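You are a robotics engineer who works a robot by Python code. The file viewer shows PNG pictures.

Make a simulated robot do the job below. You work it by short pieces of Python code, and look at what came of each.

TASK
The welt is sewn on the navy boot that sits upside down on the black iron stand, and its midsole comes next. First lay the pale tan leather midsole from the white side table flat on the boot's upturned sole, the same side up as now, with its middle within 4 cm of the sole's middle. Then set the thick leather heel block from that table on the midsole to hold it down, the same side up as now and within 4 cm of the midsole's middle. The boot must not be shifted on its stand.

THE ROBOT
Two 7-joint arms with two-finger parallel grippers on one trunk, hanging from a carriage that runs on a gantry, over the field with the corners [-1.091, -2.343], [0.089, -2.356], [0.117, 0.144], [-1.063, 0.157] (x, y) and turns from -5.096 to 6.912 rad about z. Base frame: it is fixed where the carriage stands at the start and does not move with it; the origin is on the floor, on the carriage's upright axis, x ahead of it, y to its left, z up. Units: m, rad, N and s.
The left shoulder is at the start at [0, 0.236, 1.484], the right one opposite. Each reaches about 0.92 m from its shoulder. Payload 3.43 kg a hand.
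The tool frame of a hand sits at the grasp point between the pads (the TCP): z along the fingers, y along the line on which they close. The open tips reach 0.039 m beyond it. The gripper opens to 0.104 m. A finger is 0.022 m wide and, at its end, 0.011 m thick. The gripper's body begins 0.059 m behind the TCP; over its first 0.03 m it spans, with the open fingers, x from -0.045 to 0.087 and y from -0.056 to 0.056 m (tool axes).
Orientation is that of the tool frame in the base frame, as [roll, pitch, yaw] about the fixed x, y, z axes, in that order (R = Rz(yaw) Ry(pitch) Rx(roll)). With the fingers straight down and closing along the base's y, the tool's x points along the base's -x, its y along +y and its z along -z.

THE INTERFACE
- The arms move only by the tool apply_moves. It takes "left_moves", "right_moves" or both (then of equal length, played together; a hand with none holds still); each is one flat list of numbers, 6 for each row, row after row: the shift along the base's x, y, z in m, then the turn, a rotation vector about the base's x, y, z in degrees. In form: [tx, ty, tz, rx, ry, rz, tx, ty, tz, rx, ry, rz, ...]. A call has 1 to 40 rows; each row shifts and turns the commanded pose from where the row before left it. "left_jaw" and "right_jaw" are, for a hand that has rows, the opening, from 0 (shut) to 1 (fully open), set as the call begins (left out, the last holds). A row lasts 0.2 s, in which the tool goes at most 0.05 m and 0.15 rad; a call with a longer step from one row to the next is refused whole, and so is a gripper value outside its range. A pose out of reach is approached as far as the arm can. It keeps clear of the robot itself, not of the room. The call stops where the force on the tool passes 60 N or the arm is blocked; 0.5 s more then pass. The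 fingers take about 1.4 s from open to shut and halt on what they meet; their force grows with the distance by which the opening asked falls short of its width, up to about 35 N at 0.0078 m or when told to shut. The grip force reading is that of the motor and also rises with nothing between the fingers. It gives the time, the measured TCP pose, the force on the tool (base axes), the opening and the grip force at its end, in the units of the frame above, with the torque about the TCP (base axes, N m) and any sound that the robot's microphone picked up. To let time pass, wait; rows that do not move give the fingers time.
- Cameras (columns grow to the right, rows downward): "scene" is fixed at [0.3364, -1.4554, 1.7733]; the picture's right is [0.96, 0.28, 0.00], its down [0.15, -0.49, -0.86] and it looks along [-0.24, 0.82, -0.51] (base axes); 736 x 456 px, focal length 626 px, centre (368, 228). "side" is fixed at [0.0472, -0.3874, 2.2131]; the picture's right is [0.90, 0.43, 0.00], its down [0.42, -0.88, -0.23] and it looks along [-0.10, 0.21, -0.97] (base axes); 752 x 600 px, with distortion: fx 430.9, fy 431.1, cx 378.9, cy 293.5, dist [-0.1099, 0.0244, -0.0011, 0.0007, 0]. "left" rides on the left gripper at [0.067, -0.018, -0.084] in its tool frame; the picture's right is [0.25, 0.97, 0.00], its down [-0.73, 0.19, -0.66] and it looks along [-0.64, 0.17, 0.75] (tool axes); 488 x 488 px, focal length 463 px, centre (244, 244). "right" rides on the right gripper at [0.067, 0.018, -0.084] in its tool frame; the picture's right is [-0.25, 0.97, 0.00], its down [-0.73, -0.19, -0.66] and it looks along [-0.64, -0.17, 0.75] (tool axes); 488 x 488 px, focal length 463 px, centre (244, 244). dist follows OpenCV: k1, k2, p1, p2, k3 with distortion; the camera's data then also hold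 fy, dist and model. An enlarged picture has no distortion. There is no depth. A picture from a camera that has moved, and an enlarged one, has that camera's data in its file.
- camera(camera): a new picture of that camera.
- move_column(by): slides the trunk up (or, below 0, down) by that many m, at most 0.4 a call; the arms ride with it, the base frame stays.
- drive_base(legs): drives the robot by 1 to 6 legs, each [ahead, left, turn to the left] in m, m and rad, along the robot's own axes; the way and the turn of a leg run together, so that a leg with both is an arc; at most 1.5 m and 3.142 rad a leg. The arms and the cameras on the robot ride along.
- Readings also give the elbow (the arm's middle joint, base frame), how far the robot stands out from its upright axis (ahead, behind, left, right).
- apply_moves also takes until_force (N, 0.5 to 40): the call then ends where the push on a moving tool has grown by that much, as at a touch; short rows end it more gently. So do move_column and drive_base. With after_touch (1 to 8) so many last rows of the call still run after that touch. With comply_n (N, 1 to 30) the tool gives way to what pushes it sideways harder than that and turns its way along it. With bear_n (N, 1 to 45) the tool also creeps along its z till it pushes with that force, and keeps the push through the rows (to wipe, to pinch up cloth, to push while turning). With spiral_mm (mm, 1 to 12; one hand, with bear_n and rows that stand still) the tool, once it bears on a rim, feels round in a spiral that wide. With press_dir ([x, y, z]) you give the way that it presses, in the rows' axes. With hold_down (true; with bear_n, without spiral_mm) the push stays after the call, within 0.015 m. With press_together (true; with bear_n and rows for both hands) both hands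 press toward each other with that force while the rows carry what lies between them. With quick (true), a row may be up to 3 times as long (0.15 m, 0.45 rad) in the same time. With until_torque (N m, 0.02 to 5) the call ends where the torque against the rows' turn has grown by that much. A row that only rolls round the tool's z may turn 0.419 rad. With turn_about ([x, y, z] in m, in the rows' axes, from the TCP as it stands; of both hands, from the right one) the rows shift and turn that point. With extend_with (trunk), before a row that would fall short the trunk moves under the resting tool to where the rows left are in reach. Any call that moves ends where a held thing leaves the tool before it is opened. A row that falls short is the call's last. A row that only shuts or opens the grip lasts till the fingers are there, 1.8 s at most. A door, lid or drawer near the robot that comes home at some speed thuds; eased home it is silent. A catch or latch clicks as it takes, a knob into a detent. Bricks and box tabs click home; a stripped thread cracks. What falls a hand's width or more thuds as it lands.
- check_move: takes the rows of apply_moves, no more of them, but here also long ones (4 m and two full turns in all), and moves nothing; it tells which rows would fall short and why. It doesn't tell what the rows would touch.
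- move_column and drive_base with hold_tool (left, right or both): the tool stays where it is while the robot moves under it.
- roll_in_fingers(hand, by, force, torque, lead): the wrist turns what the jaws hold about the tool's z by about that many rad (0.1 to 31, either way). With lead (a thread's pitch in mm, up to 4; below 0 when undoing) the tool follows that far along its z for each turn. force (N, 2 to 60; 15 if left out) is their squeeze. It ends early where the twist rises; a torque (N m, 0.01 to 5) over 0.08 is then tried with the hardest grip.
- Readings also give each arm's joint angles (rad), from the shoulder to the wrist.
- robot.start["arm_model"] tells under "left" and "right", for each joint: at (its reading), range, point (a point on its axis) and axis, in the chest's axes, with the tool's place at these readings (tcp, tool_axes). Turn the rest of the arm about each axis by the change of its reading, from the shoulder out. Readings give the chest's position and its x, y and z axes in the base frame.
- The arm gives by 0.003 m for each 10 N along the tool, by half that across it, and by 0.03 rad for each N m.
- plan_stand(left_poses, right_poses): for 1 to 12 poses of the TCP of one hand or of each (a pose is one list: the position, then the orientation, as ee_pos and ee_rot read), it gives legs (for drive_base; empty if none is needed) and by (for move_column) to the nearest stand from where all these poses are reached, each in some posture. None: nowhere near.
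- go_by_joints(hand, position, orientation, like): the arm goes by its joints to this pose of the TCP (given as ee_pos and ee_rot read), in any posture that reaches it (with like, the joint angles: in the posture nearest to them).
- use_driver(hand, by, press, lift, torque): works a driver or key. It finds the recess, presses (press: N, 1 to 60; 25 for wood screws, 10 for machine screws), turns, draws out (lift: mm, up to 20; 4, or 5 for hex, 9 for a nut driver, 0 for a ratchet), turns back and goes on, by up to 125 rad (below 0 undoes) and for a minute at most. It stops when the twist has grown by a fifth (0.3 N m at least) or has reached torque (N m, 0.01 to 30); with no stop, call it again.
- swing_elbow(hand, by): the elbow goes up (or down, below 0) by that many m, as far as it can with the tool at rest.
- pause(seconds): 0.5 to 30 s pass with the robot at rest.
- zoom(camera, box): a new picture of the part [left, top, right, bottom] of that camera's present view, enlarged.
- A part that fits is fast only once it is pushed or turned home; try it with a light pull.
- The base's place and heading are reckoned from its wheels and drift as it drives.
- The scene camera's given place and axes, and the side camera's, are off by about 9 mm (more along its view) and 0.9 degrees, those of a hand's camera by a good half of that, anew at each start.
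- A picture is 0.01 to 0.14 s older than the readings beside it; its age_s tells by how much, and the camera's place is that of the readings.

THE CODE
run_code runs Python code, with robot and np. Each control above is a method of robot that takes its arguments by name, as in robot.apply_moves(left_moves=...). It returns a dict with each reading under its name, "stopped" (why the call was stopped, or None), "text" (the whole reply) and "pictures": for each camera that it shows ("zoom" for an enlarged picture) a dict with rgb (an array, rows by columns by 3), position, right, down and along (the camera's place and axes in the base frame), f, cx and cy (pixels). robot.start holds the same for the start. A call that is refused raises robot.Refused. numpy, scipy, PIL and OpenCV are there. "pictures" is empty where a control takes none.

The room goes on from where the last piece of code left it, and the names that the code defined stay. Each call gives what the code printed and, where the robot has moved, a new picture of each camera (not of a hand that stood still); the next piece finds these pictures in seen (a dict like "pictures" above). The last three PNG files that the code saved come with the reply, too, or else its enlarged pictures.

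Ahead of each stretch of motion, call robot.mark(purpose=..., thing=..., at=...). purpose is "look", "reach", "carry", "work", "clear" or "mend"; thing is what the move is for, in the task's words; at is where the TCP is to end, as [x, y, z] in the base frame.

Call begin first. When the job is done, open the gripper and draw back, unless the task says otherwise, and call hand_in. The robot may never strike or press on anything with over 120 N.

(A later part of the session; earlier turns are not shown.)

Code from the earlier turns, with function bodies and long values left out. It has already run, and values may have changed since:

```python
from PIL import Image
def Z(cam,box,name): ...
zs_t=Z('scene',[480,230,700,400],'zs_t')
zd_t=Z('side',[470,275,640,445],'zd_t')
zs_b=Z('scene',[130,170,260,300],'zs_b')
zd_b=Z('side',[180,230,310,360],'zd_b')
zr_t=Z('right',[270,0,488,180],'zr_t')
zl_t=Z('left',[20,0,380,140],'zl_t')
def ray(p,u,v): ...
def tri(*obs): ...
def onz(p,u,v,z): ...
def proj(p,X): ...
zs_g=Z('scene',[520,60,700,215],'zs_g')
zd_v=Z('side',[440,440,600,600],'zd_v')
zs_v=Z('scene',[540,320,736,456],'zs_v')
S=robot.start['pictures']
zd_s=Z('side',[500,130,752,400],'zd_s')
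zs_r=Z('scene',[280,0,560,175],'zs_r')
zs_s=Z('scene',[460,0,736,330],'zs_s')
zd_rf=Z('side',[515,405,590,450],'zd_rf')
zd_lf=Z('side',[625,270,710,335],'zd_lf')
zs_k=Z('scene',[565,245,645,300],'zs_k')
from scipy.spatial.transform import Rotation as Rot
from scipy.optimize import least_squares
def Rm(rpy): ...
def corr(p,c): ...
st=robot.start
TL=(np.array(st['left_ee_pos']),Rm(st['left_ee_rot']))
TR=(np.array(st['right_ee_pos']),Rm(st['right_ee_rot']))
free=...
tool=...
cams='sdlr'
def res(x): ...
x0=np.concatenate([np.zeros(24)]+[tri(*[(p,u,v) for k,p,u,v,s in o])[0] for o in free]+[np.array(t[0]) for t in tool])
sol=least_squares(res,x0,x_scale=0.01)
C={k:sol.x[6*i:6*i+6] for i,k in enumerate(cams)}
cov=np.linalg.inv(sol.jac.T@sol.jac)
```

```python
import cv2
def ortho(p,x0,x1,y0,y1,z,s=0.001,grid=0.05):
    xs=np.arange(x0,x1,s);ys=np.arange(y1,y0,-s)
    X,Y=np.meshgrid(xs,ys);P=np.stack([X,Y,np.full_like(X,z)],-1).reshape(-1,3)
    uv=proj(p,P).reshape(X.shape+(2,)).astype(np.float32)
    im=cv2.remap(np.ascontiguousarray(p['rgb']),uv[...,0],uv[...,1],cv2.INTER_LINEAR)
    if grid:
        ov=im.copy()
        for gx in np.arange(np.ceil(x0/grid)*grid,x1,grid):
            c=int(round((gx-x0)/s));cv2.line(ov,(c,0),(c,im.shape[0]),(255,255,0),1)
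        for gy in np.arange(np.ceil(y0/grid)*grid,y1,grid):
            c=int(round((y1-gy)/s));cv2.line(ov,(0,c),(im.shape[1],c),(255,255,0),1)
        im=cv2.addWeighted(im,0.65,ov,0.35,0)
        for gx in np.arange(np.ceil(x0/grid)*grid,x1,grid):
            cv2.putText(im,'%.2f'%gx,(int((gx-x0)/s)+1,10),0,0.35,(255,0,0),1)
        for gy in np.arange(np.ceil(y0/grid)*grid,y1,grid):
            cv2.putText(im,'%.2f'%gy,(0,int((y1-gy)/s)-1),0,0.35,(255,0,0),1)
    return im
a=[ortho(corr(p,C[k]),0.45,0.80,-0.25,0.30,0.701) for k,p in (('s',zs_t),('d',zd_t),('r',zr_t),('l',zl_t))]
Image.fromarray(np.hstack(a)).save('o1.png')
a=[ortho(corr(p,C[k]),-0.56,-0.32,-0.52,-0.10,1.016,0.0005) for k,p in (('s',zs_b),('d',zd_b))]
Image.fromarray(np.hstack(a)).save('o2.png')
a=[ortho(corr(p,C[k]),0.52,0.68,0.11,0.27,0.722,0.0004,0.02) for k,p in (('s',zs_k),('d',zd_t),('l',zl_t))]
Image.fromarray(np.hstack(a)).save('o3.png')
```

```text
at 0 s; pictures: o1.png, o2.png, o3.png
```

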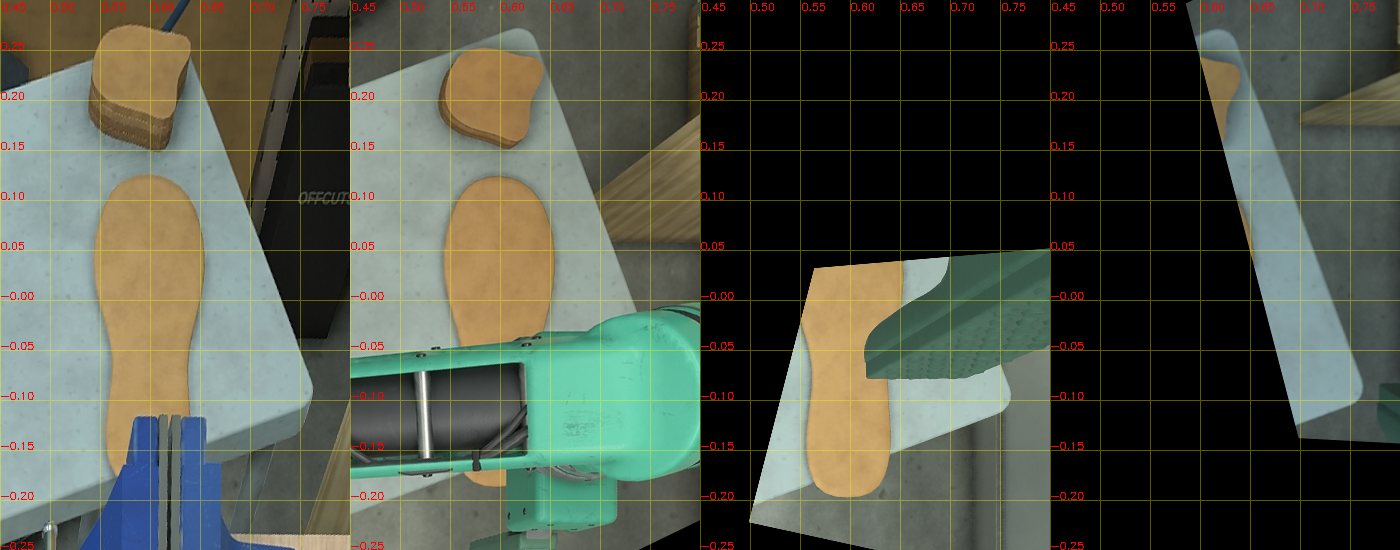

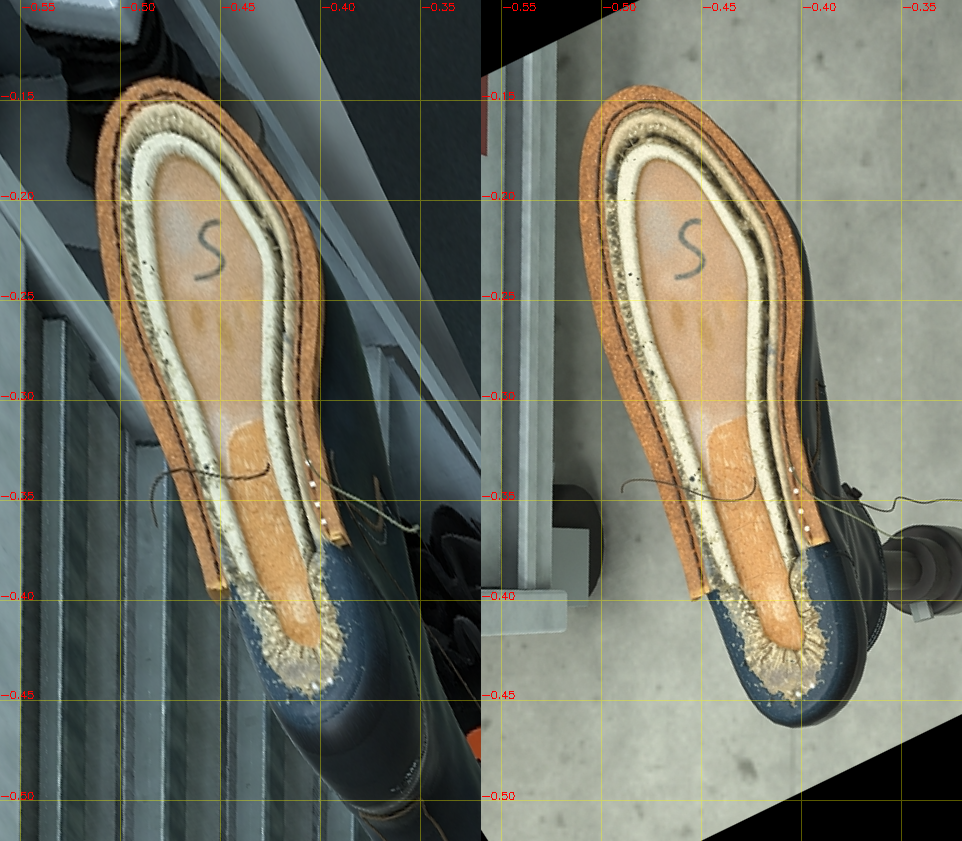

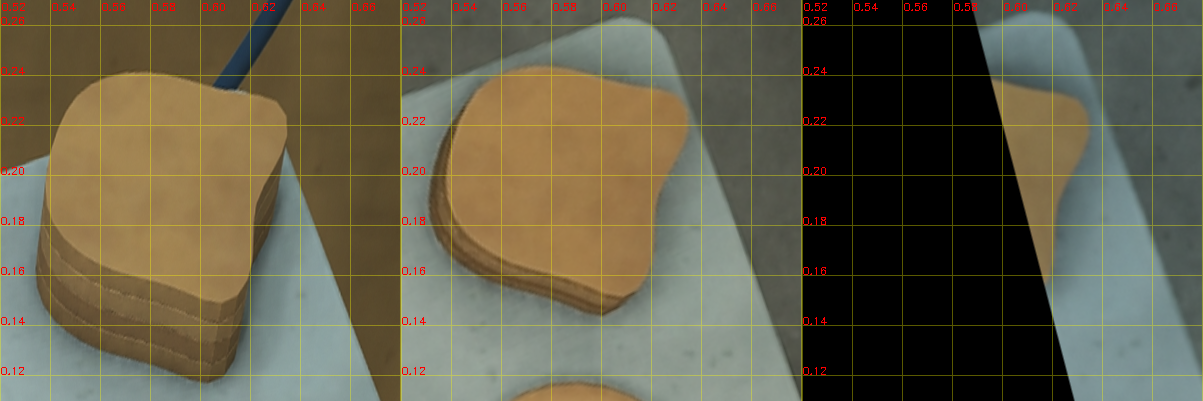

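```python
cs=lambda p:corr(p,C['s']);cd=lambda p:corr(p,C['d'])
print('machine front-left',tri((cs(zs_r),43,365),(cd(S['side']),350,99)))
zm=tri((cs(zs_r),43,365),(cd(S['side']),350,99))[0][2]
print('machine front-right',onz(cs(zs_s),410,235,zm))
print('cabinet corner far',tri((cs(S['scene']),160,131),(cd(S['side']),218,88)))
print('cabinet corner near',tri((cs(S['scene']),4,240),(cd(S['side']),96,265)))
print('bench leg foot',[onz(cd(zd_v),u,v,0) for u,v in ((177,70),(159,113))])
print('table leg feet',[onz(cd(zd_t),u,v,0) for u,v in ((48,185),(37,408))])
# cable
sc=[(736,52),(712,115),(686,175),(650,232),(625,272),(603,322),(567,360)]
dl=[(752,260),(665,278),(560,296),(480,307),(420,316),(360,318),(300,307),(250,283),(225,245)]
dl=np.concatenate([np.linspace(dl[i],dl[i+1],30) for i in range(len(dl)-1)])
for u,v in sc:
    b=min((tri((cs(zs_s),u,v),(cd(zd_s),a,b)) for a,b in dl),key=lambda t:t[1][0]);print('cable',b)
AM=st['arm_model']
def fk(hand,q):
    m=AM[hand];R=np.eye(3);t=np.zeros(3);pts=[];axs=[]
    for i in range(7):
        p=np.array(m['point'][i]);a=np.array(m['axis'][i]);a=a/np.linalg.norm(a)
        pts.append(R@p+t);axs.append(R@a)
        Ri=Rot.from_rotvec(a*(q[i]-m['at'][i])).as_matrix()
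        t=t+R@(p-Ri@p);R=R@Ri
    return R@np.array(m['tcp'])+t,R@np.array(m['tool_axes']).T,np.array(pts),np.array(axs)
print(fk('right',st['right_joint angles'])[:3])
print(fk('right',np.zeros(7)))
def Rside(h,pitch=0):
    h=np.radians(h);z=np.array([np.cos(h),np.sin(h),0]);y=np.array([0,0,1.]);return np.stack([np.cross(y,z),y,z],1)
rv=Rot.from_matrix(Rside(60)@TR[1].T).as_rotvec(degrees=True)
r=robot.check_move(right_moves=list(np.array([0.55,-0.26,1.1])-TR[0])+list(rv));print(r)
zr_l=Z('right',[0,0,250,250],'zr_l')
zs_w=Z('scene',[500,20,640,150],'zs_w')
zd_w=Z('side',[520,360,640,450],'zd_w')
```

```text
machine front-left (array([-0.5052,  0.5273,  0.8714]), array([0.0012, 0.0012]))
machine front-right [0.2434 0.4721 0.8714]
cabinet corner far (array([-0.9281,  0.3227,  0.9422]), array([0.0007, 0.0007]))
cabinet corner near (array([-0.9298, -0.4164,  0.9424]), array([0.009, 0.009]))
bench leg foot [array([ 0.586 , -0.4673,  0.    ]), array([ 0.5854, -0.5339,  0.    ])]
table leg feet [array([0.3095, 0.1247, 0.    ]), array([ 0.4274, -0.1922,  0.    ])]
cable (array([0.771 , 0.3112, 1.3685]), array([0.0191, 0.0191]))
cable (array([0.7881, 0.3562, 1.2495]), array([0.0004, 0.0004]))
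cable (array([0.7788, 0.3767, 1.1188]), array([0.0008, 0.0008]))
cable (array([0.7419, 0.3824, 0.9841]), array([0.0002, 0.0002]))
cable (array([0.7161, 0.3895, 0.8811]), array([0.0003, 0.0003]))
cable (array([0.7054, 0.4277, 0.7284]), array([0.0004, 0.0004]))
cable (array([0.6539, 0.4632, 0.5897]), array([0.0004, 0.0004]))
(array([ 0.414 , -0.2357, -0.2613]), array([[-1.    ,  0.0004,  0.0017],
       [ 0.0004,  1.    ,  0.001 ],
       [-0.0016,  0.001 , -1.    ]]), array([[ 0.    , -0.2359,  0.1028],
       [ 0.    , -0.2359,  0.    ],
       [-0.0915, -0.2359, -0.1332],
       [ 0.064 , -0.2359, -0.1914],
       [ 0.1879, -0.2359, -0.1676],
       [ 0.4137, -0.2359, -0.0468],
       [ 0.4138, -0.2358, -0.1168]]))
(array([ 0.0001, -0.2359, -0.9145]), array([[-1.    , -0.    ,  0.0001],
       [-0.    ,  1.    , -0.0001],
       [-0.    , -0.0001, -1.    ]]), array([[ 0.    , -0.2359,  0.1028],
       [ 0.    , -0.2359,  0.    ],
       [ 0.    , -0.2359, -0.1617],
       [ 0.0375, -0.2359, -0.3234],
       [ 0.0001, -0.2359, -0.4439],
       [ 0.0001, -0.2359, -0.7   ],
       [ 0.0001, -0.2359, -0.77  ]]), array([[ 0.    ,  0.    , -1.    ],
       [ 0.    , -1.    ,  0.    ],
       [ 0.    , -1.    ,  0.    ],
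       [ 0.    , -1.    ,  0.    ],
       [ 0.0001,  0.    , -1.    ],
       [-0.    , -0.8659, -0.5002],
       [ 0.0001, -0.0001, -1.    ]]))
{'stopped': None, 'text': 'right hand would fall short: row 1 (row 1: joint 5 at its end (1 is at the shoulder); short by 0.106 m and 0.925 rad; another posture of the arm reaches the last pose; with extend_with the robot looks for a place from which the rows are in reach)', 'right hand would fall short': 'row 1 (row 1: joint 5 at its end (1 is at the shoulder); short by 0.106 m and 0.925 rad; another posture of the arm reaches the last pose; with extend_with the robot looks for a place from which the rows are in reach)', 'pictures': {}}
zr_l (488, 488, 3) {'position': array([ 0.3471, -0.2185,  1.3053]), 'right': array([0.2531, 0.9674, 0.002 ]), 'down': array([ 0.7283, -0.1919,  0.6579]), 'along': array([ 0.6369, -0.165 , -0.7531]), 'f': 904.6, 'cx': 476.3, 'cy': 476.3, 'age_s': 0.034}
zs_w (456, 736, 3) {'position': array([ 0.3364, -1.4554,  1.7733]), 'right': array([0.9589, 0.2839, 0.    ]), 'down': array([ 0.1459, -0.4929, -0.8578]), 'along': array([-0.2435,  0.8225, -0.514 ]), 'f': 2197.3, 'cx': -340.6, 'cy': 729.6, 'age_s': 0.039}
zd_w (599, 752, 3) {'position': array([ 0.0472, -0.3874,  2.2131]), 'right': array([0.9037, 0.4283, 0.    ]), 'down': array([ 0.4168, -0.8795, -0.2295]), 'along': array([-0.0983,  0.2073, -0.9733]), 'f': 2444.3, 'cx': -812.1, 'cy': -361.5, 'age_s': 0.048}
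at 0 s; pictures: scene, side, zr_l.png, zs_w.png, zd_w.png
```

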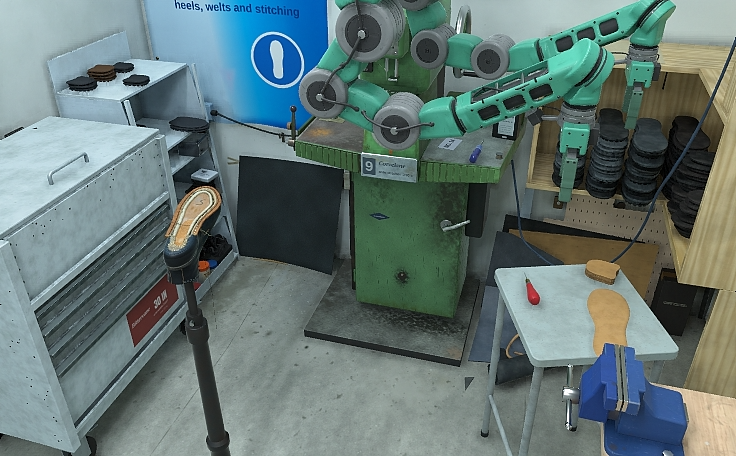

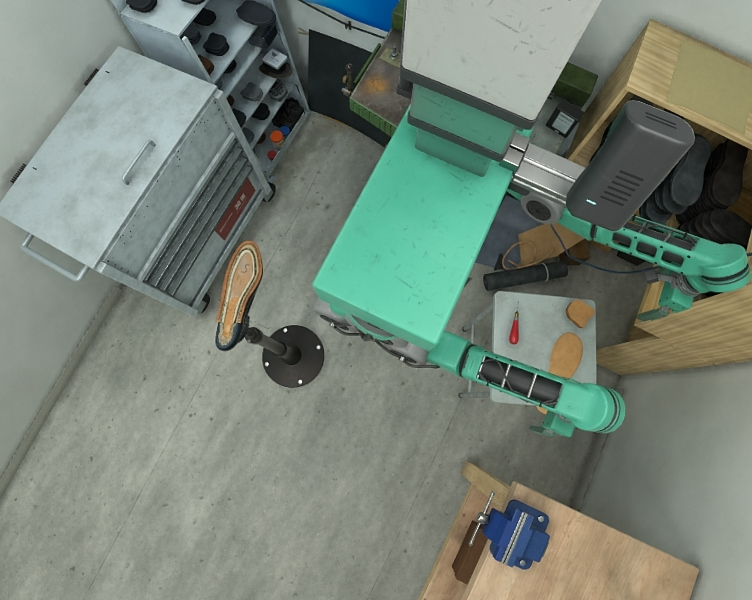

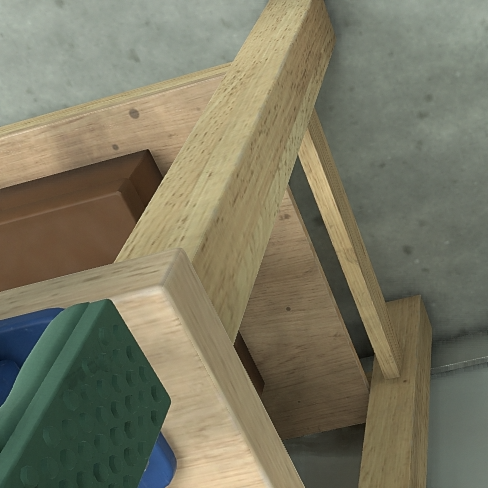

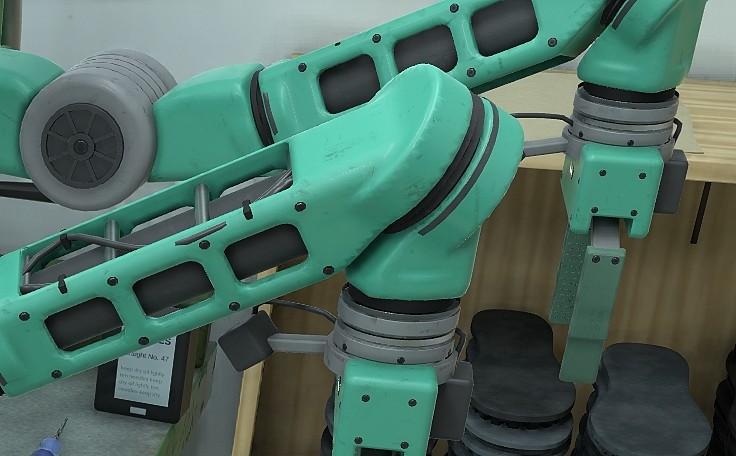

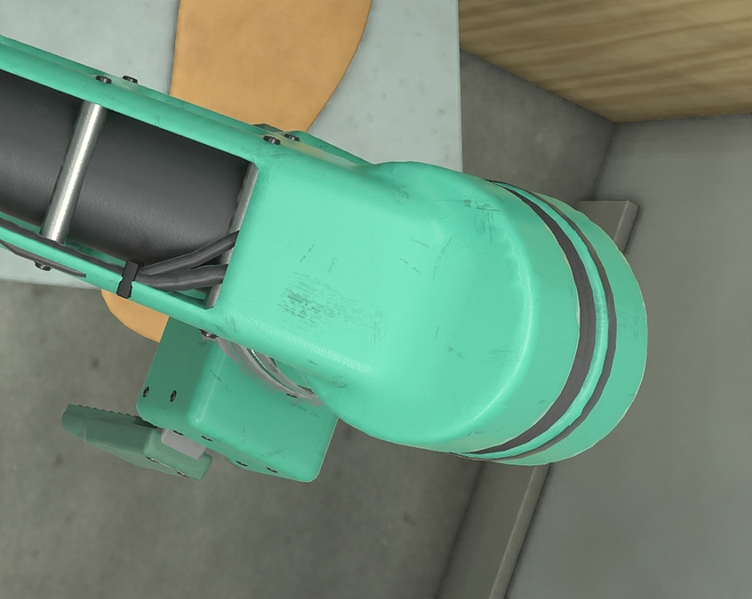

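```python
def Rz(a): return Rot.from_euler('z',a).as_matrix()
def ik(hand,pos,R,base,q0,w=0.01,fix=None):
    # base: x,y,zchest,heading
    Rb=Rz(base[3]);p=Rb.T@(np.array(pos)-np.array(base[:3]));Rt=Rb.T@R
    rg=np.array(AM[hand]['range'])
    def f(q):
        t,Rq,_,_=fk(hand,q)
        return np.concatenate([(t-p)*10,Rot.from_matrix(Rq@Rt.T).as_rotvec()*3,w*(q-q0)])
    s=least_squares(f,np.clip(q0,rg[:,0]+1e-3,rg[:,1]-1e-3),bounds=(rg[:,0],rg[:,1]))
    e=s.fun
    return s.x,np.linalg.norm(e[:3])/10,np.linalg.norm(e[3:6])/3
def pts_world(hand,q,base):
    t,R,P,A=fk(hand,q);Rb=Rz(base[3]);return np.vstack([P,t])@Rb.T+np.array(base[:3])
rng=np.random.default_rng(0)
for base in ([0,0,1.085,0],):
  for flip in (0,1):
    R=Rside(65)@Rz(np.pi*flip)
    pos=np.array([0.605,-0.174,0.70])-0.039*R[:,2]
    out=[]
    for k in range(14):
        q0=np.array([0.3,-0.3,0.8,0.7,*rng.uniform(-2.8,2.8,3)])
        q,ep,er=ik('right',pos,R,base,q0)
        if ep<1e-3 and er<5e-3: out.append(q)
    print(flip);print(np.array(out))
def Rdown(yaw):
    return Rz(np.radians(yaw))@np.diag([-1.,1,-1])
q,ep,er=ik('left',[0.585,0.197,0.741],Rdown(-15),[0,0,1.085,0],np.array(st['left_joint angles']));print(q,ep,er);print(pts_world('left',q,[0,0,1.085,0]))
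def eul(R): return list(Rot.from_matrix(R).as_euler('xyz'))
R=Rside(65);pos=np.array([0.605,-0.174,0.70])-0.039*R[:,2]
print(robot.plan_stand(left_poses=[[0.585,0.197,0.741]+eul(Rdown(-15))],right_poses=[list(pos)+eul(R)])['text'])
```

```text
0
[[ 0.3252  0.2254  0.8857  0.0349  2.1659 -1.771   0.1222]
 [ 0.3252  0.1982  0.6066  0.4821 -2.0855  1.7636  2.3104]
 [ 0.3252  0.2117  0.8607  0.0941 -2.0755  1.7697  2.1866]
 [ 0.3252  0.2147  0.5222  0.5753  2.1447 -1.7627  0.2854]
 [ 0.3252  0.206   0.8469  0.1234 -2.0763  1.7692  2.1968]
 [ 0.3252  0.1895  0.7691  0.2631 -2.0799  1.7667  2.2435]
 [ 0.3252  0.2483  0.3979  0.6961  2.1408 -1.7615  0.3152]
 [ 0.3252  0.2013  0.8338  0.1502  2.1608 -1.7686  0.1605]
 [ 0.3252  0.1875  0.7259  0.3287  2.1535 -1.7656  0.2161]
 [ 0.3252  0.1963  0.6189  0.4676 -2.0851  1.7638  2.3063]
 [ 0.3252  0.1886  0.6901  0.3782  2.1516 -1.7649  0.2308]]
1
[[ 0.3252  0.2433  0.4135  0.6824  2.1413 -1.7617 -2.8295]
 [ 0.3252  0.244   0.4115  0.684  -2.0903  1.7617 -0.7774]
 [ 0.3252  0.1931  0.8002  0.2123 -2.0787  1.7677 -0.9148]
 [ 0.3252  0.207   0.556   0.5398 -2.0869  1.7629 -0.8148]
 [ 0.3252  0.204   0.5712  0.5232  2.1464 -1.7633 -2.8699]
 [ 0.3252  0.2128  0.5291  0.5686  2.1448 -1.7628 -2.8579]
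 [ 0.3252  0.1971  0.6112  0.4773 -2.0854  1.7638 -0.8325]
 [ 0.3252  0.2594  0.362   0.7284 -2.0912  1.7613 -0.7668]
 [ 0.3252  0.208   0.5513  0.5447 -2.087   1.763  -0.8135]]
[-0.0665  0.3536  0.6897  0.8157  2.2566  2.3644  2.0613] 4.493051496604235e-06 9.739467162280605e-06
[[0.     0.2359 1.1878]
 [0.     0.2359 1.085 ]
 [0.0559 0.2322 0.9333]
 [0.2141 0.2216 0.8843]
 [0.3401 0.2133 0.8827]
 [0.5851 0.197  0.9555]
 [0.5851 0.1971 0.8855]
 [0.585  0.197  0.741 ]]
legs: [[0.1118, -0.0676, 0.0]]
by: -0.4
at 0 s; pictures: scene, side
```

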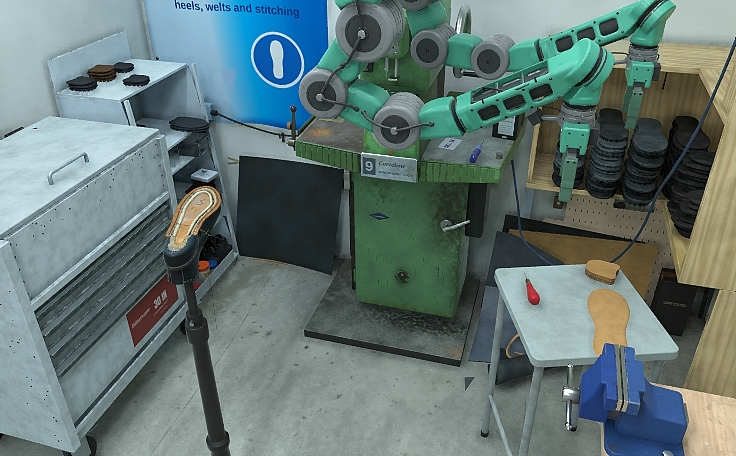

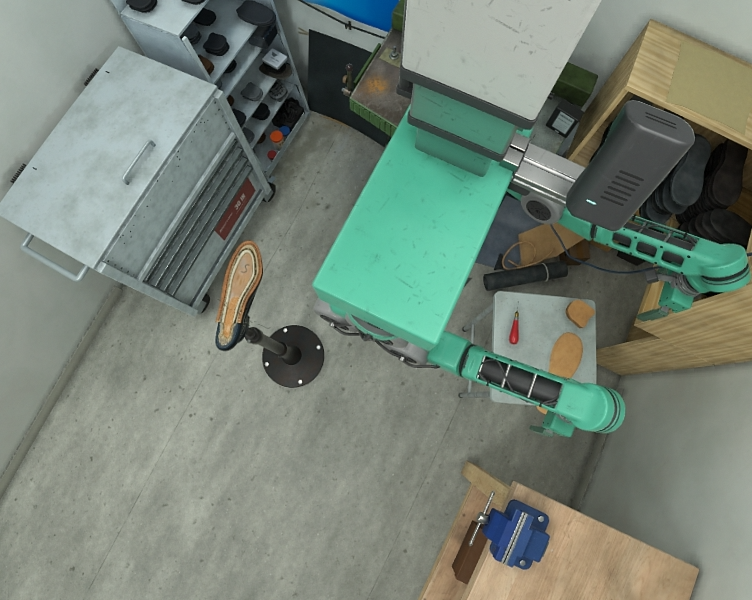

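```python
def sdbox(P,c,h,yaw=0):
    Q=np.abs((P-np.array(c))@Rz(yaw))-np.array(h)
    return np.linalg.norm(np.maximum(Q,0),axis=1)+np.minimum(Q.max(1),0)
def B(x0,x1,y0,y1,z0,z1): return ([(x0+x1)/2,(y0+y1)/2,(z0+z1)/2],[(x1-x0)/2,(y1-y0)/2,(z1-z0)/2],0)
ta=np.radians(21)
tc=np.array([0.769,-0.101,0.685])+Rz(ta)@np.array([-0.2,0.205,0])
OBS={'benchtop':B(0.528,1.2,-1.5,-0.427,0.83,0.88),'leg':B(0.585,1.2,-0.534,-0.467,0,0.84),'vise':B(0.475,0.68,-0.66,-0.47,0.88,1.005),
 'handle':B(0.455,0.48,-0.65,-0.475,0.905,0.945),'table':(tc,[0.2,0.205,0.013],ta),'shelf':B(0.81,1.2,0.265,1.2,0.66,1.5),'mach':B(-0.52,0.25,0.45,1.2,0,1.0),
 'cab':B(-1.45,-0.92,-0.5,0.33,0,0.99),'boot':([-0.441,-0.303,0.93],[0.165,0.05,0.086],np.radians(104))}
def spheres(hand,q,base,w=0.104):
    P=pts_world(hand,q,base);R=Rz(base[3])@fk(hand,q)[1];S_=[];r=[];n=[]
    for a,b,rad,nm in((1,2,.075,'up'),(2,3,.07,'up2'),(3,4,.055,'elb'),(4,5,.048,'fore'),(5,5,.062,'wrist'),(5,6,.046,'w2')):
        for t in np.linspace(0,1,7): S_.append(P[a]*(1-t)+P[b]*t);r.append(rad);n.append(nm)
    for x in np.linspace(-.045,.045,4):
        for y in np.linspace(-.056,.056,6):
            for z in(-.059,-.09,-.13): S_.append(P[7]+R@[x,y,z]);r.append(0.002);n.append('body')
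    S_.append(P[7]+R@[0.075,0.018*(1 if hand=='right' else -1),-0.095]);r.append(.022);n.append('cam')
    for s in(-1,1):
        for z in np.linspace(-.05,.033,6):
            for x in(-.005,.005): S_.append(P[7]+R@[x,s*(w/2+.006),z]);r.append(.007);n.append('fing')
    return np.array(S_),np.array(r),n
def clear(hand,q,base,w=0.104):
    S_,r,n=spheres(hand,q,base,w);o={}
    for k,b in OBS.items():
        d=sdbox(S_,*b)-r;i=d.argmin()
        if d[i]<0.09:o[k]=(round(float(d[i]),3),n[i])
    return o
Rg=Rside(65);pg=np.array([0.605,-0.174,0.70])-0.039*Rg[:,2]
pre=pg-0.045*Rg[:,2];mid=np.array([0.49,-0.215,0.81])
q=np.array([0.3,0.1,0.7,0.6,2.15,-1.76,0.25])
for dz in (0.4,0.2,0.15,0.1,0.05,0):
    base=[0,0,1.085+dz,0];q,ep,er=ik('right',mid+[0,0,dz],Rg,base,q);print(dz,q,clear('right',q,base))
qmid=q.copy()
def bez(P,t):
    P=[np.array(p,float) for p in P]
    while len(P)>1:P=[a*(1-t)+b*t for a,b in zip(P[:-1],P[1:])]
    return P[0]
for t in np.linspace(0,1,7):
    p=bez([mid,[0.535,-0.285,0.76],pre],t);q,ep,er=ik('right',p,Rg,base,q);print(p,q,clear('right',q,base,0.104-0.05*t))
q,ep,er=ik('right',pg,Rg,base,q);print(pg,q,clear('right',q,base,0.05))
q0=np.array(st['right_joint angles'])
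for t in np.linspace(0,1,7): print(pts_world('right',q0*(1-t)+qmid*t,[0,0,1.485,0])[-1])
```

```text
0.4 [ 0.4099 -0.3982  0.9766  1.0622  2.1665 -1.8739  0.6675] {}
0.2 [ 0.4099 -0.3982  0.9767  1.0623  2.1665 -1.8739  0.6676] {'vise': (0.035, 'wrist'), 'handle': (0.046, 'wrist')}
0.15 [ 0.4099 -0.3982  0.9767  1.0623  2.1665 -1.8739  0.6676] {'vise': (0.035, 'wrist'), 'handle': (0.025, 'wrist')}
0.1 [ 0.4099 -0.3982  0.9767  1.0623  2.1665 -1.8739  0.6676] {'benchtop': (0.071, 'wrist'), 'vise': (0.035, 'wrist'), 'handle': (0.024, 'wrist')}
0.05 [ 0.4099 -0.3982  0.9767  1.0623  2.1665 -1.8739  0.6676] {'benchtop': (0.068, 'wrist'), 'vise': (0.037, 'wrist'), 'handle': (0.035, 'wrist')}
0 [ 0.4099 -0.3982  0.9767  1.0623  2.1665 -1.8739  0.6676] {'benchtop': (0.069, 'wrist'), 'vise': (0.058, 'wrist'), 'handle': (0.066, 'wrist'), 'table': (0.047, 'fing')}
[ 0.49  -0.215  0.81 ] [ 0.4099 -0.3982  0.9767  1.0623  2.1665 -1.8739  0.6676] {'benchtop': (0.069, 'wrist'), 'vise': (0.058, 'wrist'), 'handle': (0.066, 'wrist'), 'table': (0.047, 'fing')}
[ 0.5047 -0.2354  0.7931] [ 0.438  -0.2891  0.9227  0.9601  2.1879 -1.9134  0.64  ] {'benchtop': (0.058, 'wrist'), 'vise': (0.052, 'wrist'), 'handle': (0.065, 'wrist'), 'table': (0.034, 'fing')}
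[ 0.5188 -0.25    0.7756] [ 0.4532 -0.1849  0.8623  0.8653  2.1983 -1.935   0.5999] {'benchtop': (0.044, 'body'), 'vise': (0.055, 'wrist'), 'handle': (0.074, 'wrist'), 'table': (0.029, 'fing')}
[ 0.5324 -0.2588  0.7575] [ 0.4572 -0.0859  0.7965  0.7778  2.1999 -1.9405  0.5485] {'benchtop': (0.035, 'body'), 'leg': (0.082, 'wrist'), 'vise': (0.066, 'wrist'), 'handle': (0.088, 'wrist'), 'table': (0.032, 'fing')}
[ 0.5453 -0.2617  0.7389] [ 0.4511  0.0082  0.726   0.697   2.195  -1.9317  0.4867] {'benchtop': (0.043, 'body'), 'leg': (0.069, 'wrist'), 'vise': (0.081, 'wrist'), 'table': (0.036, 'fing')}
[ 0.5577 -0.2588  0.7197] [ 0.4356  0.0986  0.6505  0.6216  2.1863 -1.9099  0.4155] {'benchtop': (0.061, 'body'), 'leg': (0.057, 'wrist'), 'table': (0.038, 'fing')}
[ 0.5695 -0.2501  0.7   ] [ 0.4109  0.1881  0.5688  0.55    2.1762 -1.8765  0.335 ] {'benchtop': (0.077, 'wrist'), 'leg': (0.046, 'wrist'), 'table': (0.035, 'fing')}
[ 0.5885 -0.2093  0.7   ] [ 0.3252  0.2083  0.5519  0.5436  2.1457 -1.763   0.2771] {'benchtop': (0.073, 'wrist'), 'leg': (0.046, 'wrist'), 'table': (0.003, 'fing')}
[ 0.414  -0.2357  1.2237]
[ 0.4678 -0.3778  1.2233]
[ 0.5434 -0.4523  1.2752]
[ 0.6074 -0.4389  1.3318]
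[ 0.6259 -0.3597  1.3496]
[ 0.5827 -0.2666  1.3071]
[ 0.49  -0.215  1.21 ]
at 0 s; pictures: none, as the robot has not moved
```

```python
mid=np.array([0.468,-0.197,0.81])
robot.mark(purpose='reach',thing='pale tan leather midsole',at=[float(v) for v in pg])
try:
    r=robot.go_by_joints(hand='right',position=list(mid+[0,0,0.4]),orientation=eul(Rg),like=[0.39,-0.45,1.05,1.08,2.16,-1.85,0.67])
    print(r['text'])
except robot.Refused as e: print('refused',e)
```

```text
t: 6.6
left_ee_pos: [0.5544, 0.118, 1.2524]
left_ee_rot: [-3.141, 0.002, -3.141]
left_wrist_force: [0.8, -0.7, -0.3]
left_moment: [-0.01, -0.03, 0.03]
left_grip_width: 0.1041
left_finger_force: 0.1
left_joint angles: [-0.211, 0.314, 1.011, 0.73, 1.866, 2.841, 2.077]
left_elbow: [0.2113, 0.188, 1.3232]
right_ee_pos: [0.4696, -0.1976, 1.2117]
right_ee_rot: [1.571, -0.001, 2.706]
right_wrist_force: [0.2, 0.0, 0.6]
right_moment: [0.01, 0.0, 0.03]
right_grip_width: 0.1042
right_finger_force: 0.2
right_joint angles: [0.391, -0.005, -0.012, 1.827, 2.147, -1.85, 0.829]
right_elbow: [0.0317, -0.2496, 1.1578]
trunk travel left (down, up): [-0.498, 0.142]
robot x, y, heading: [-0.0007, 0.0023, 0.001]
stands out: [0.616, 0.094, 0.32, 0.449]
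chest position: [0.0002, 0.0006, 1.4822]
chest axes: [[1.0, 0.0, 0.0002], [0.0, 1.0, -0.0001], [-0.0002, 0.0001, 1.0]]
at 7 s; pictures: scene, right, side
```

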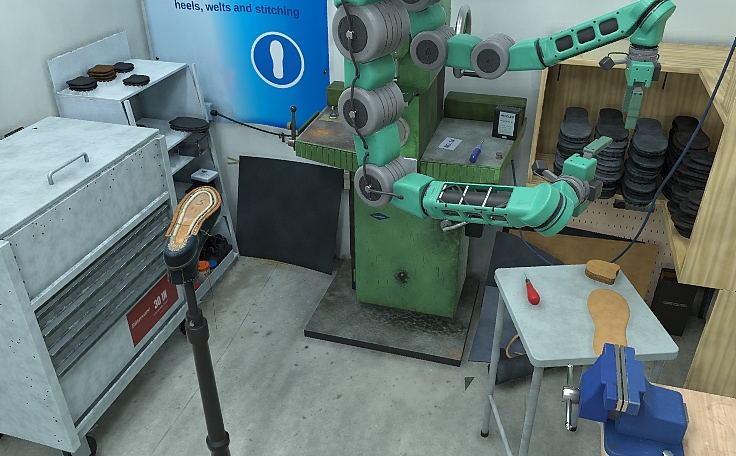

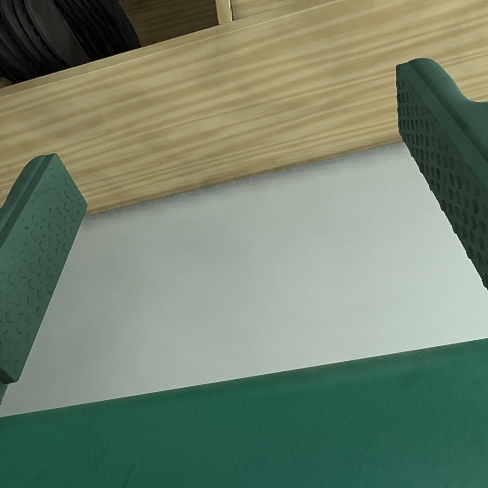

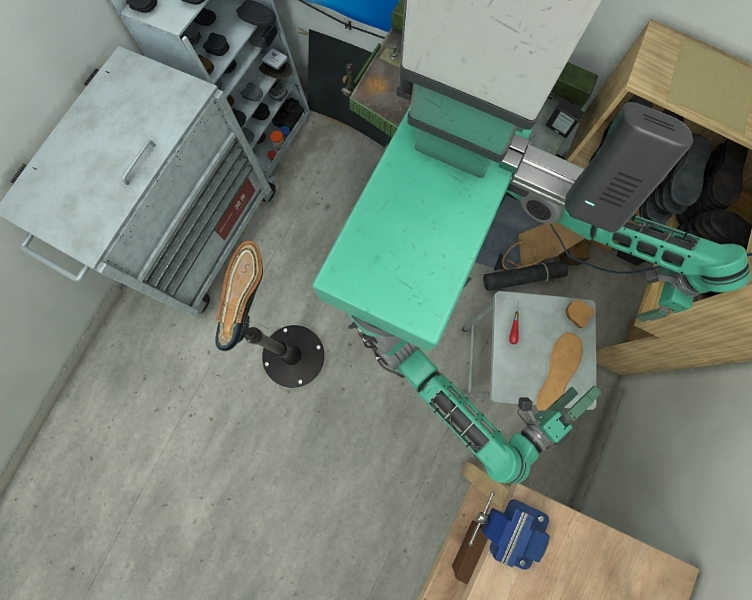

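```python
def base_of(r): return [r['chest position'][0],r['chest position'][1],r['chest position'][2],r['robot x, y, heading'][2]]
r1=r
zd_m=Z('side',[510,285,620,450],'zd_m')
zs_1=Z('scene',[520,125,630,235],'zs_1')
for dz in np.linspace(0,-0.4,9):
    b=base_of(r);b[2]+=dz;print(round(dz,2),clear('right',r['right_joint angles'],b),clear('left',r['left_joint angles'],b))
r=robot.move_column(by=-0.4);print(r['text']);r2=r
```

```text
zd_m (599, 752, 3) {'position': array([ 0.0472, -0.3874,  2.2131]), 'right': array([0.9037, 0.4283, 0.    ]), 'down': array([ 0.4168, -0.8795, -0.2295]), 'along': array([-0.0983,  0.2073, -0.9733]), 'f': 1490.6, 'cx': -290.9, 'cy': 29.7, 'age_s': 0.052}
zs_1 (456, 736, 3) {'position': array([ 0.3364, -1.4554,  1.7733]), 'right': array([0.9589, 0.2839, 0.    ]), 'down': array([ 0.1459, -0.4929, -0.8578]), 'along': array([-0.2435,  0.8225, -0.514 ]), 'f': 2596.8, 'cx': -490.1, 'cy': 427.0, 'age_s': 0.043}
0.0 {} {}
-0.05 {} {}
-0.1 {} {}
-0.15 {'vise': (0.075, 'wrist')} {}
-0.2 {'vise': (0.063, 'wrist'), 'handle': (0.07, 'wrist')} {}
-0.25 {'vise': (0.063, 'wrist'), 'handle': (0.053, 'wrist')} {}
-0.3 {'vise': (0.063, 'wrist'), 'handle': (0.052, 'wrist')} {}
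-0.35 {'vise': (0.064, 'wrist'), 'handle': (0.06, 'wrist')} {}
-0.4 {'vise': (0.081, 'wrist'), 'handle': (0.086, 'wrist'), 'table': (0.048, 'fing')} {}
t: 11.9
left_ee_pos: [0.5533, 0.1169, 0.8533]
left_ee_rot: [-3.141, 0.002, -3.141]
left_wrist_force: [-0.6, -0.2, -0.2]
left_moment: [-0.02, -0.04, -0.01]
left_grip_width: 0.1041
left_finger_force: 0.0
left_joint angles: [-0.211, 0.312, 1.019, 0.724, 1.866, 2.84, 2.079]
left_elbow: [0.2091, 0.1948, 0.9271]
right_ee_pos: [0.4676, -0.1969, 0.8115]
right_ee_rot: [1.571, -0.001, 2.706]
right_wrist_force: [0.9, -0.2, 0.2]
right_moment: [-0.02, 0.0, -0.01]
right_grip_width: 0.1042
right_finger_force: 0.0
right_joint angles: [0.391, -0.003, -0.017, 1.833, 2.147, -1.85, 0.831]
right_elbow: [0.0322, -0.25, 0.7588]
trunk travel left (down, up): [-0.094, 0.546]
robot x, y, heading: [-0.0007, 0.0023, 0.001]
stands out: [0.616, 0.094, 0.32, 0.448]
chest position: [-0.0004, 0.0003, 1.082]
chest axes: [[1.0, 0.0, 0.0], [0.0, 1.0, 0.0], [0.0, 0.0, 1.0]]
at 12 s; pictures: scene, right, left, side, zd_m.png, zs_1.png
```

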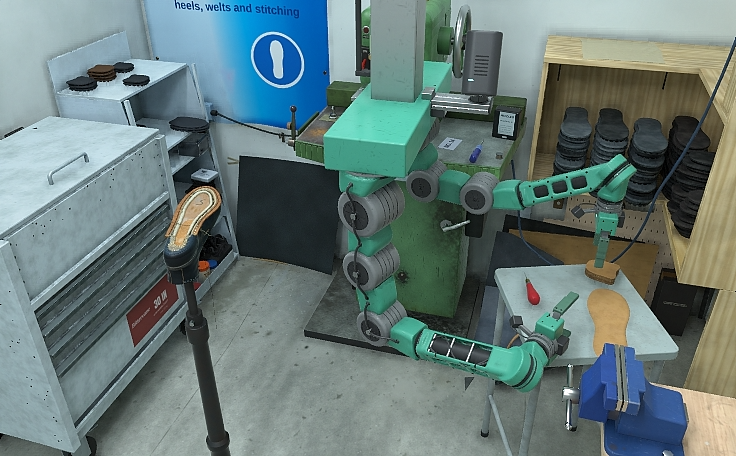

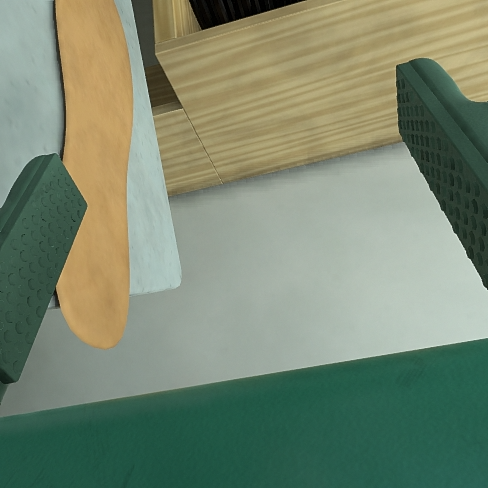

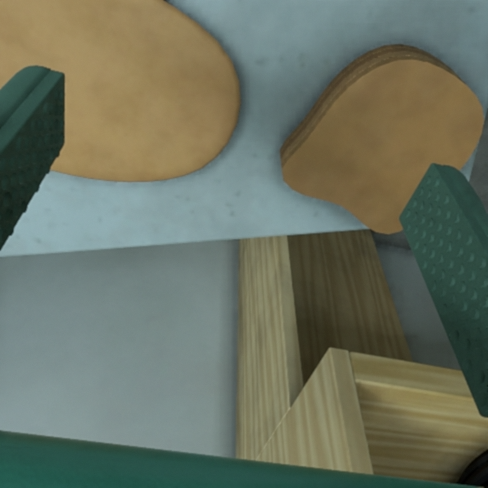

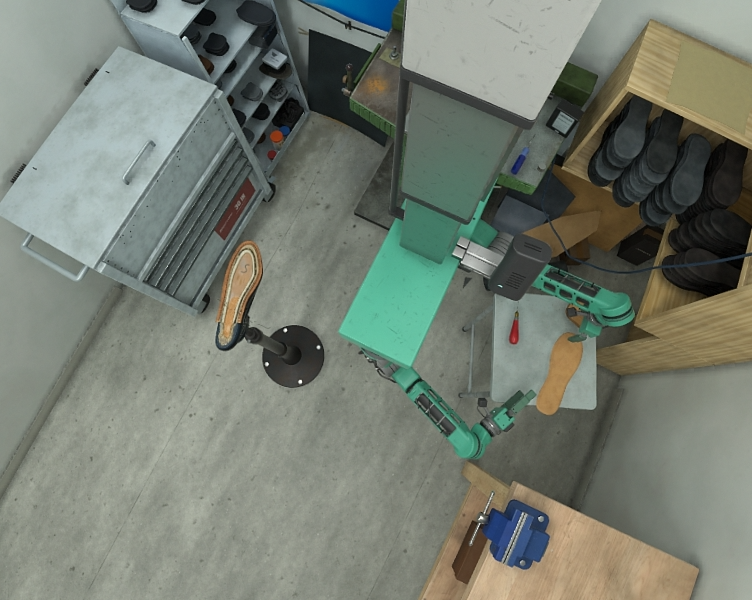

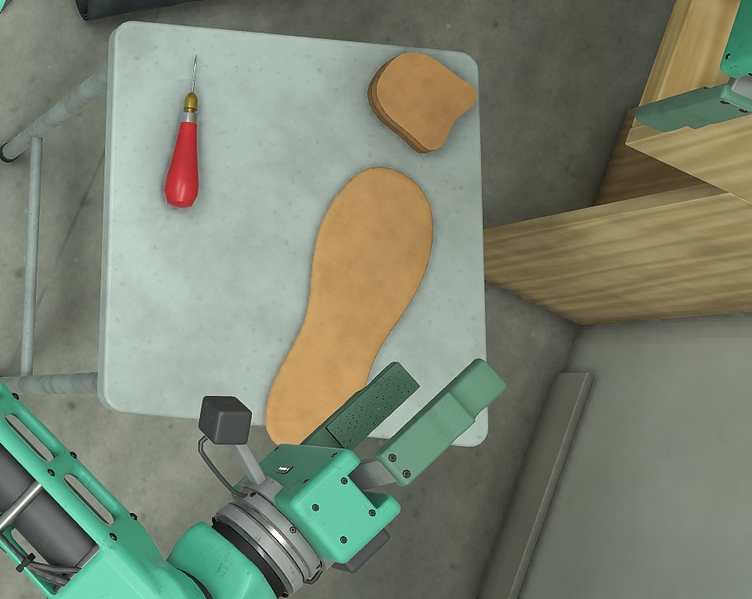

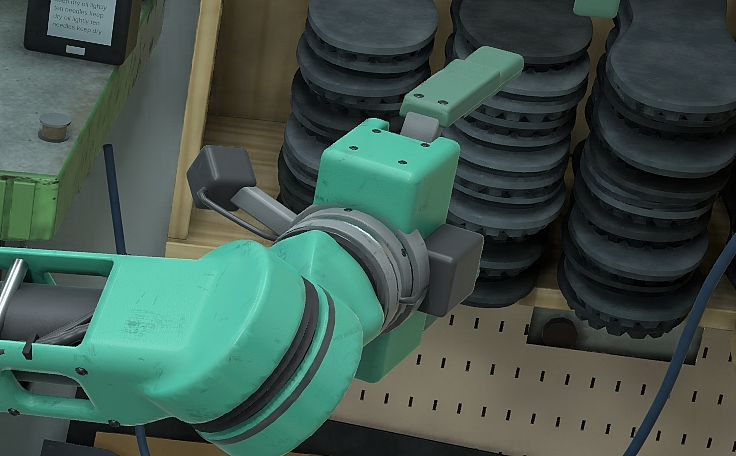

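```python
S2=dict(seen)
zd_2=Z('side',[470,310,610,440],'zd_2')
zs_2=Z('scene',[505,280,595,355],'zs_2')
zr_2=Z('right',[30,220,200,390],'zr_2')
```

```text
zd_2 (599, 752, 3) {'position': array([ 0.0472, -0.3874,  2.2131]), 'right': array([0.9037, 0.4283, 0.    ]), 'down': array([ 0.4168, -0.8795, -0.2295]), 'along': array([-0.0983,  0.2073, -0.9733]), 'f': 1887.2, 'cx': -353.5, 'cy': -72.6, 'age_s': 0.042}
zs_2 (456, 736, 3) {'position': array([ 0.3364, -1.4554,  1.7733]), 'right': array([0.9589, 0.2839, 0.    ]), 'down': array([ 0.1459, -0.4929, -0.8578]), 'along': array([-0.2435,  0.8225, -0.514 ]), 'f': 3808.7, 'cx': -738.6, 'cy': -316.2, 'age_s': 0.033}
zr_2 (488, 488, 3) {'position': array([ 0.3726, -0.2438,  0.8274]), 'right': array([ 0.2301, -0.108 ,  0.9672]), 'down': array([ 0.3846, -0.9029, -0.1922]), 'along': array([ 0.894 ,  0.4161, -0.1662]), 'f': 1330.3, 'cx': 614.3, 'cy': 68.9, 'age_s': 0.028}
at 12 s; pictures: zd_2.png, zs_2.png, zr_2.png
```

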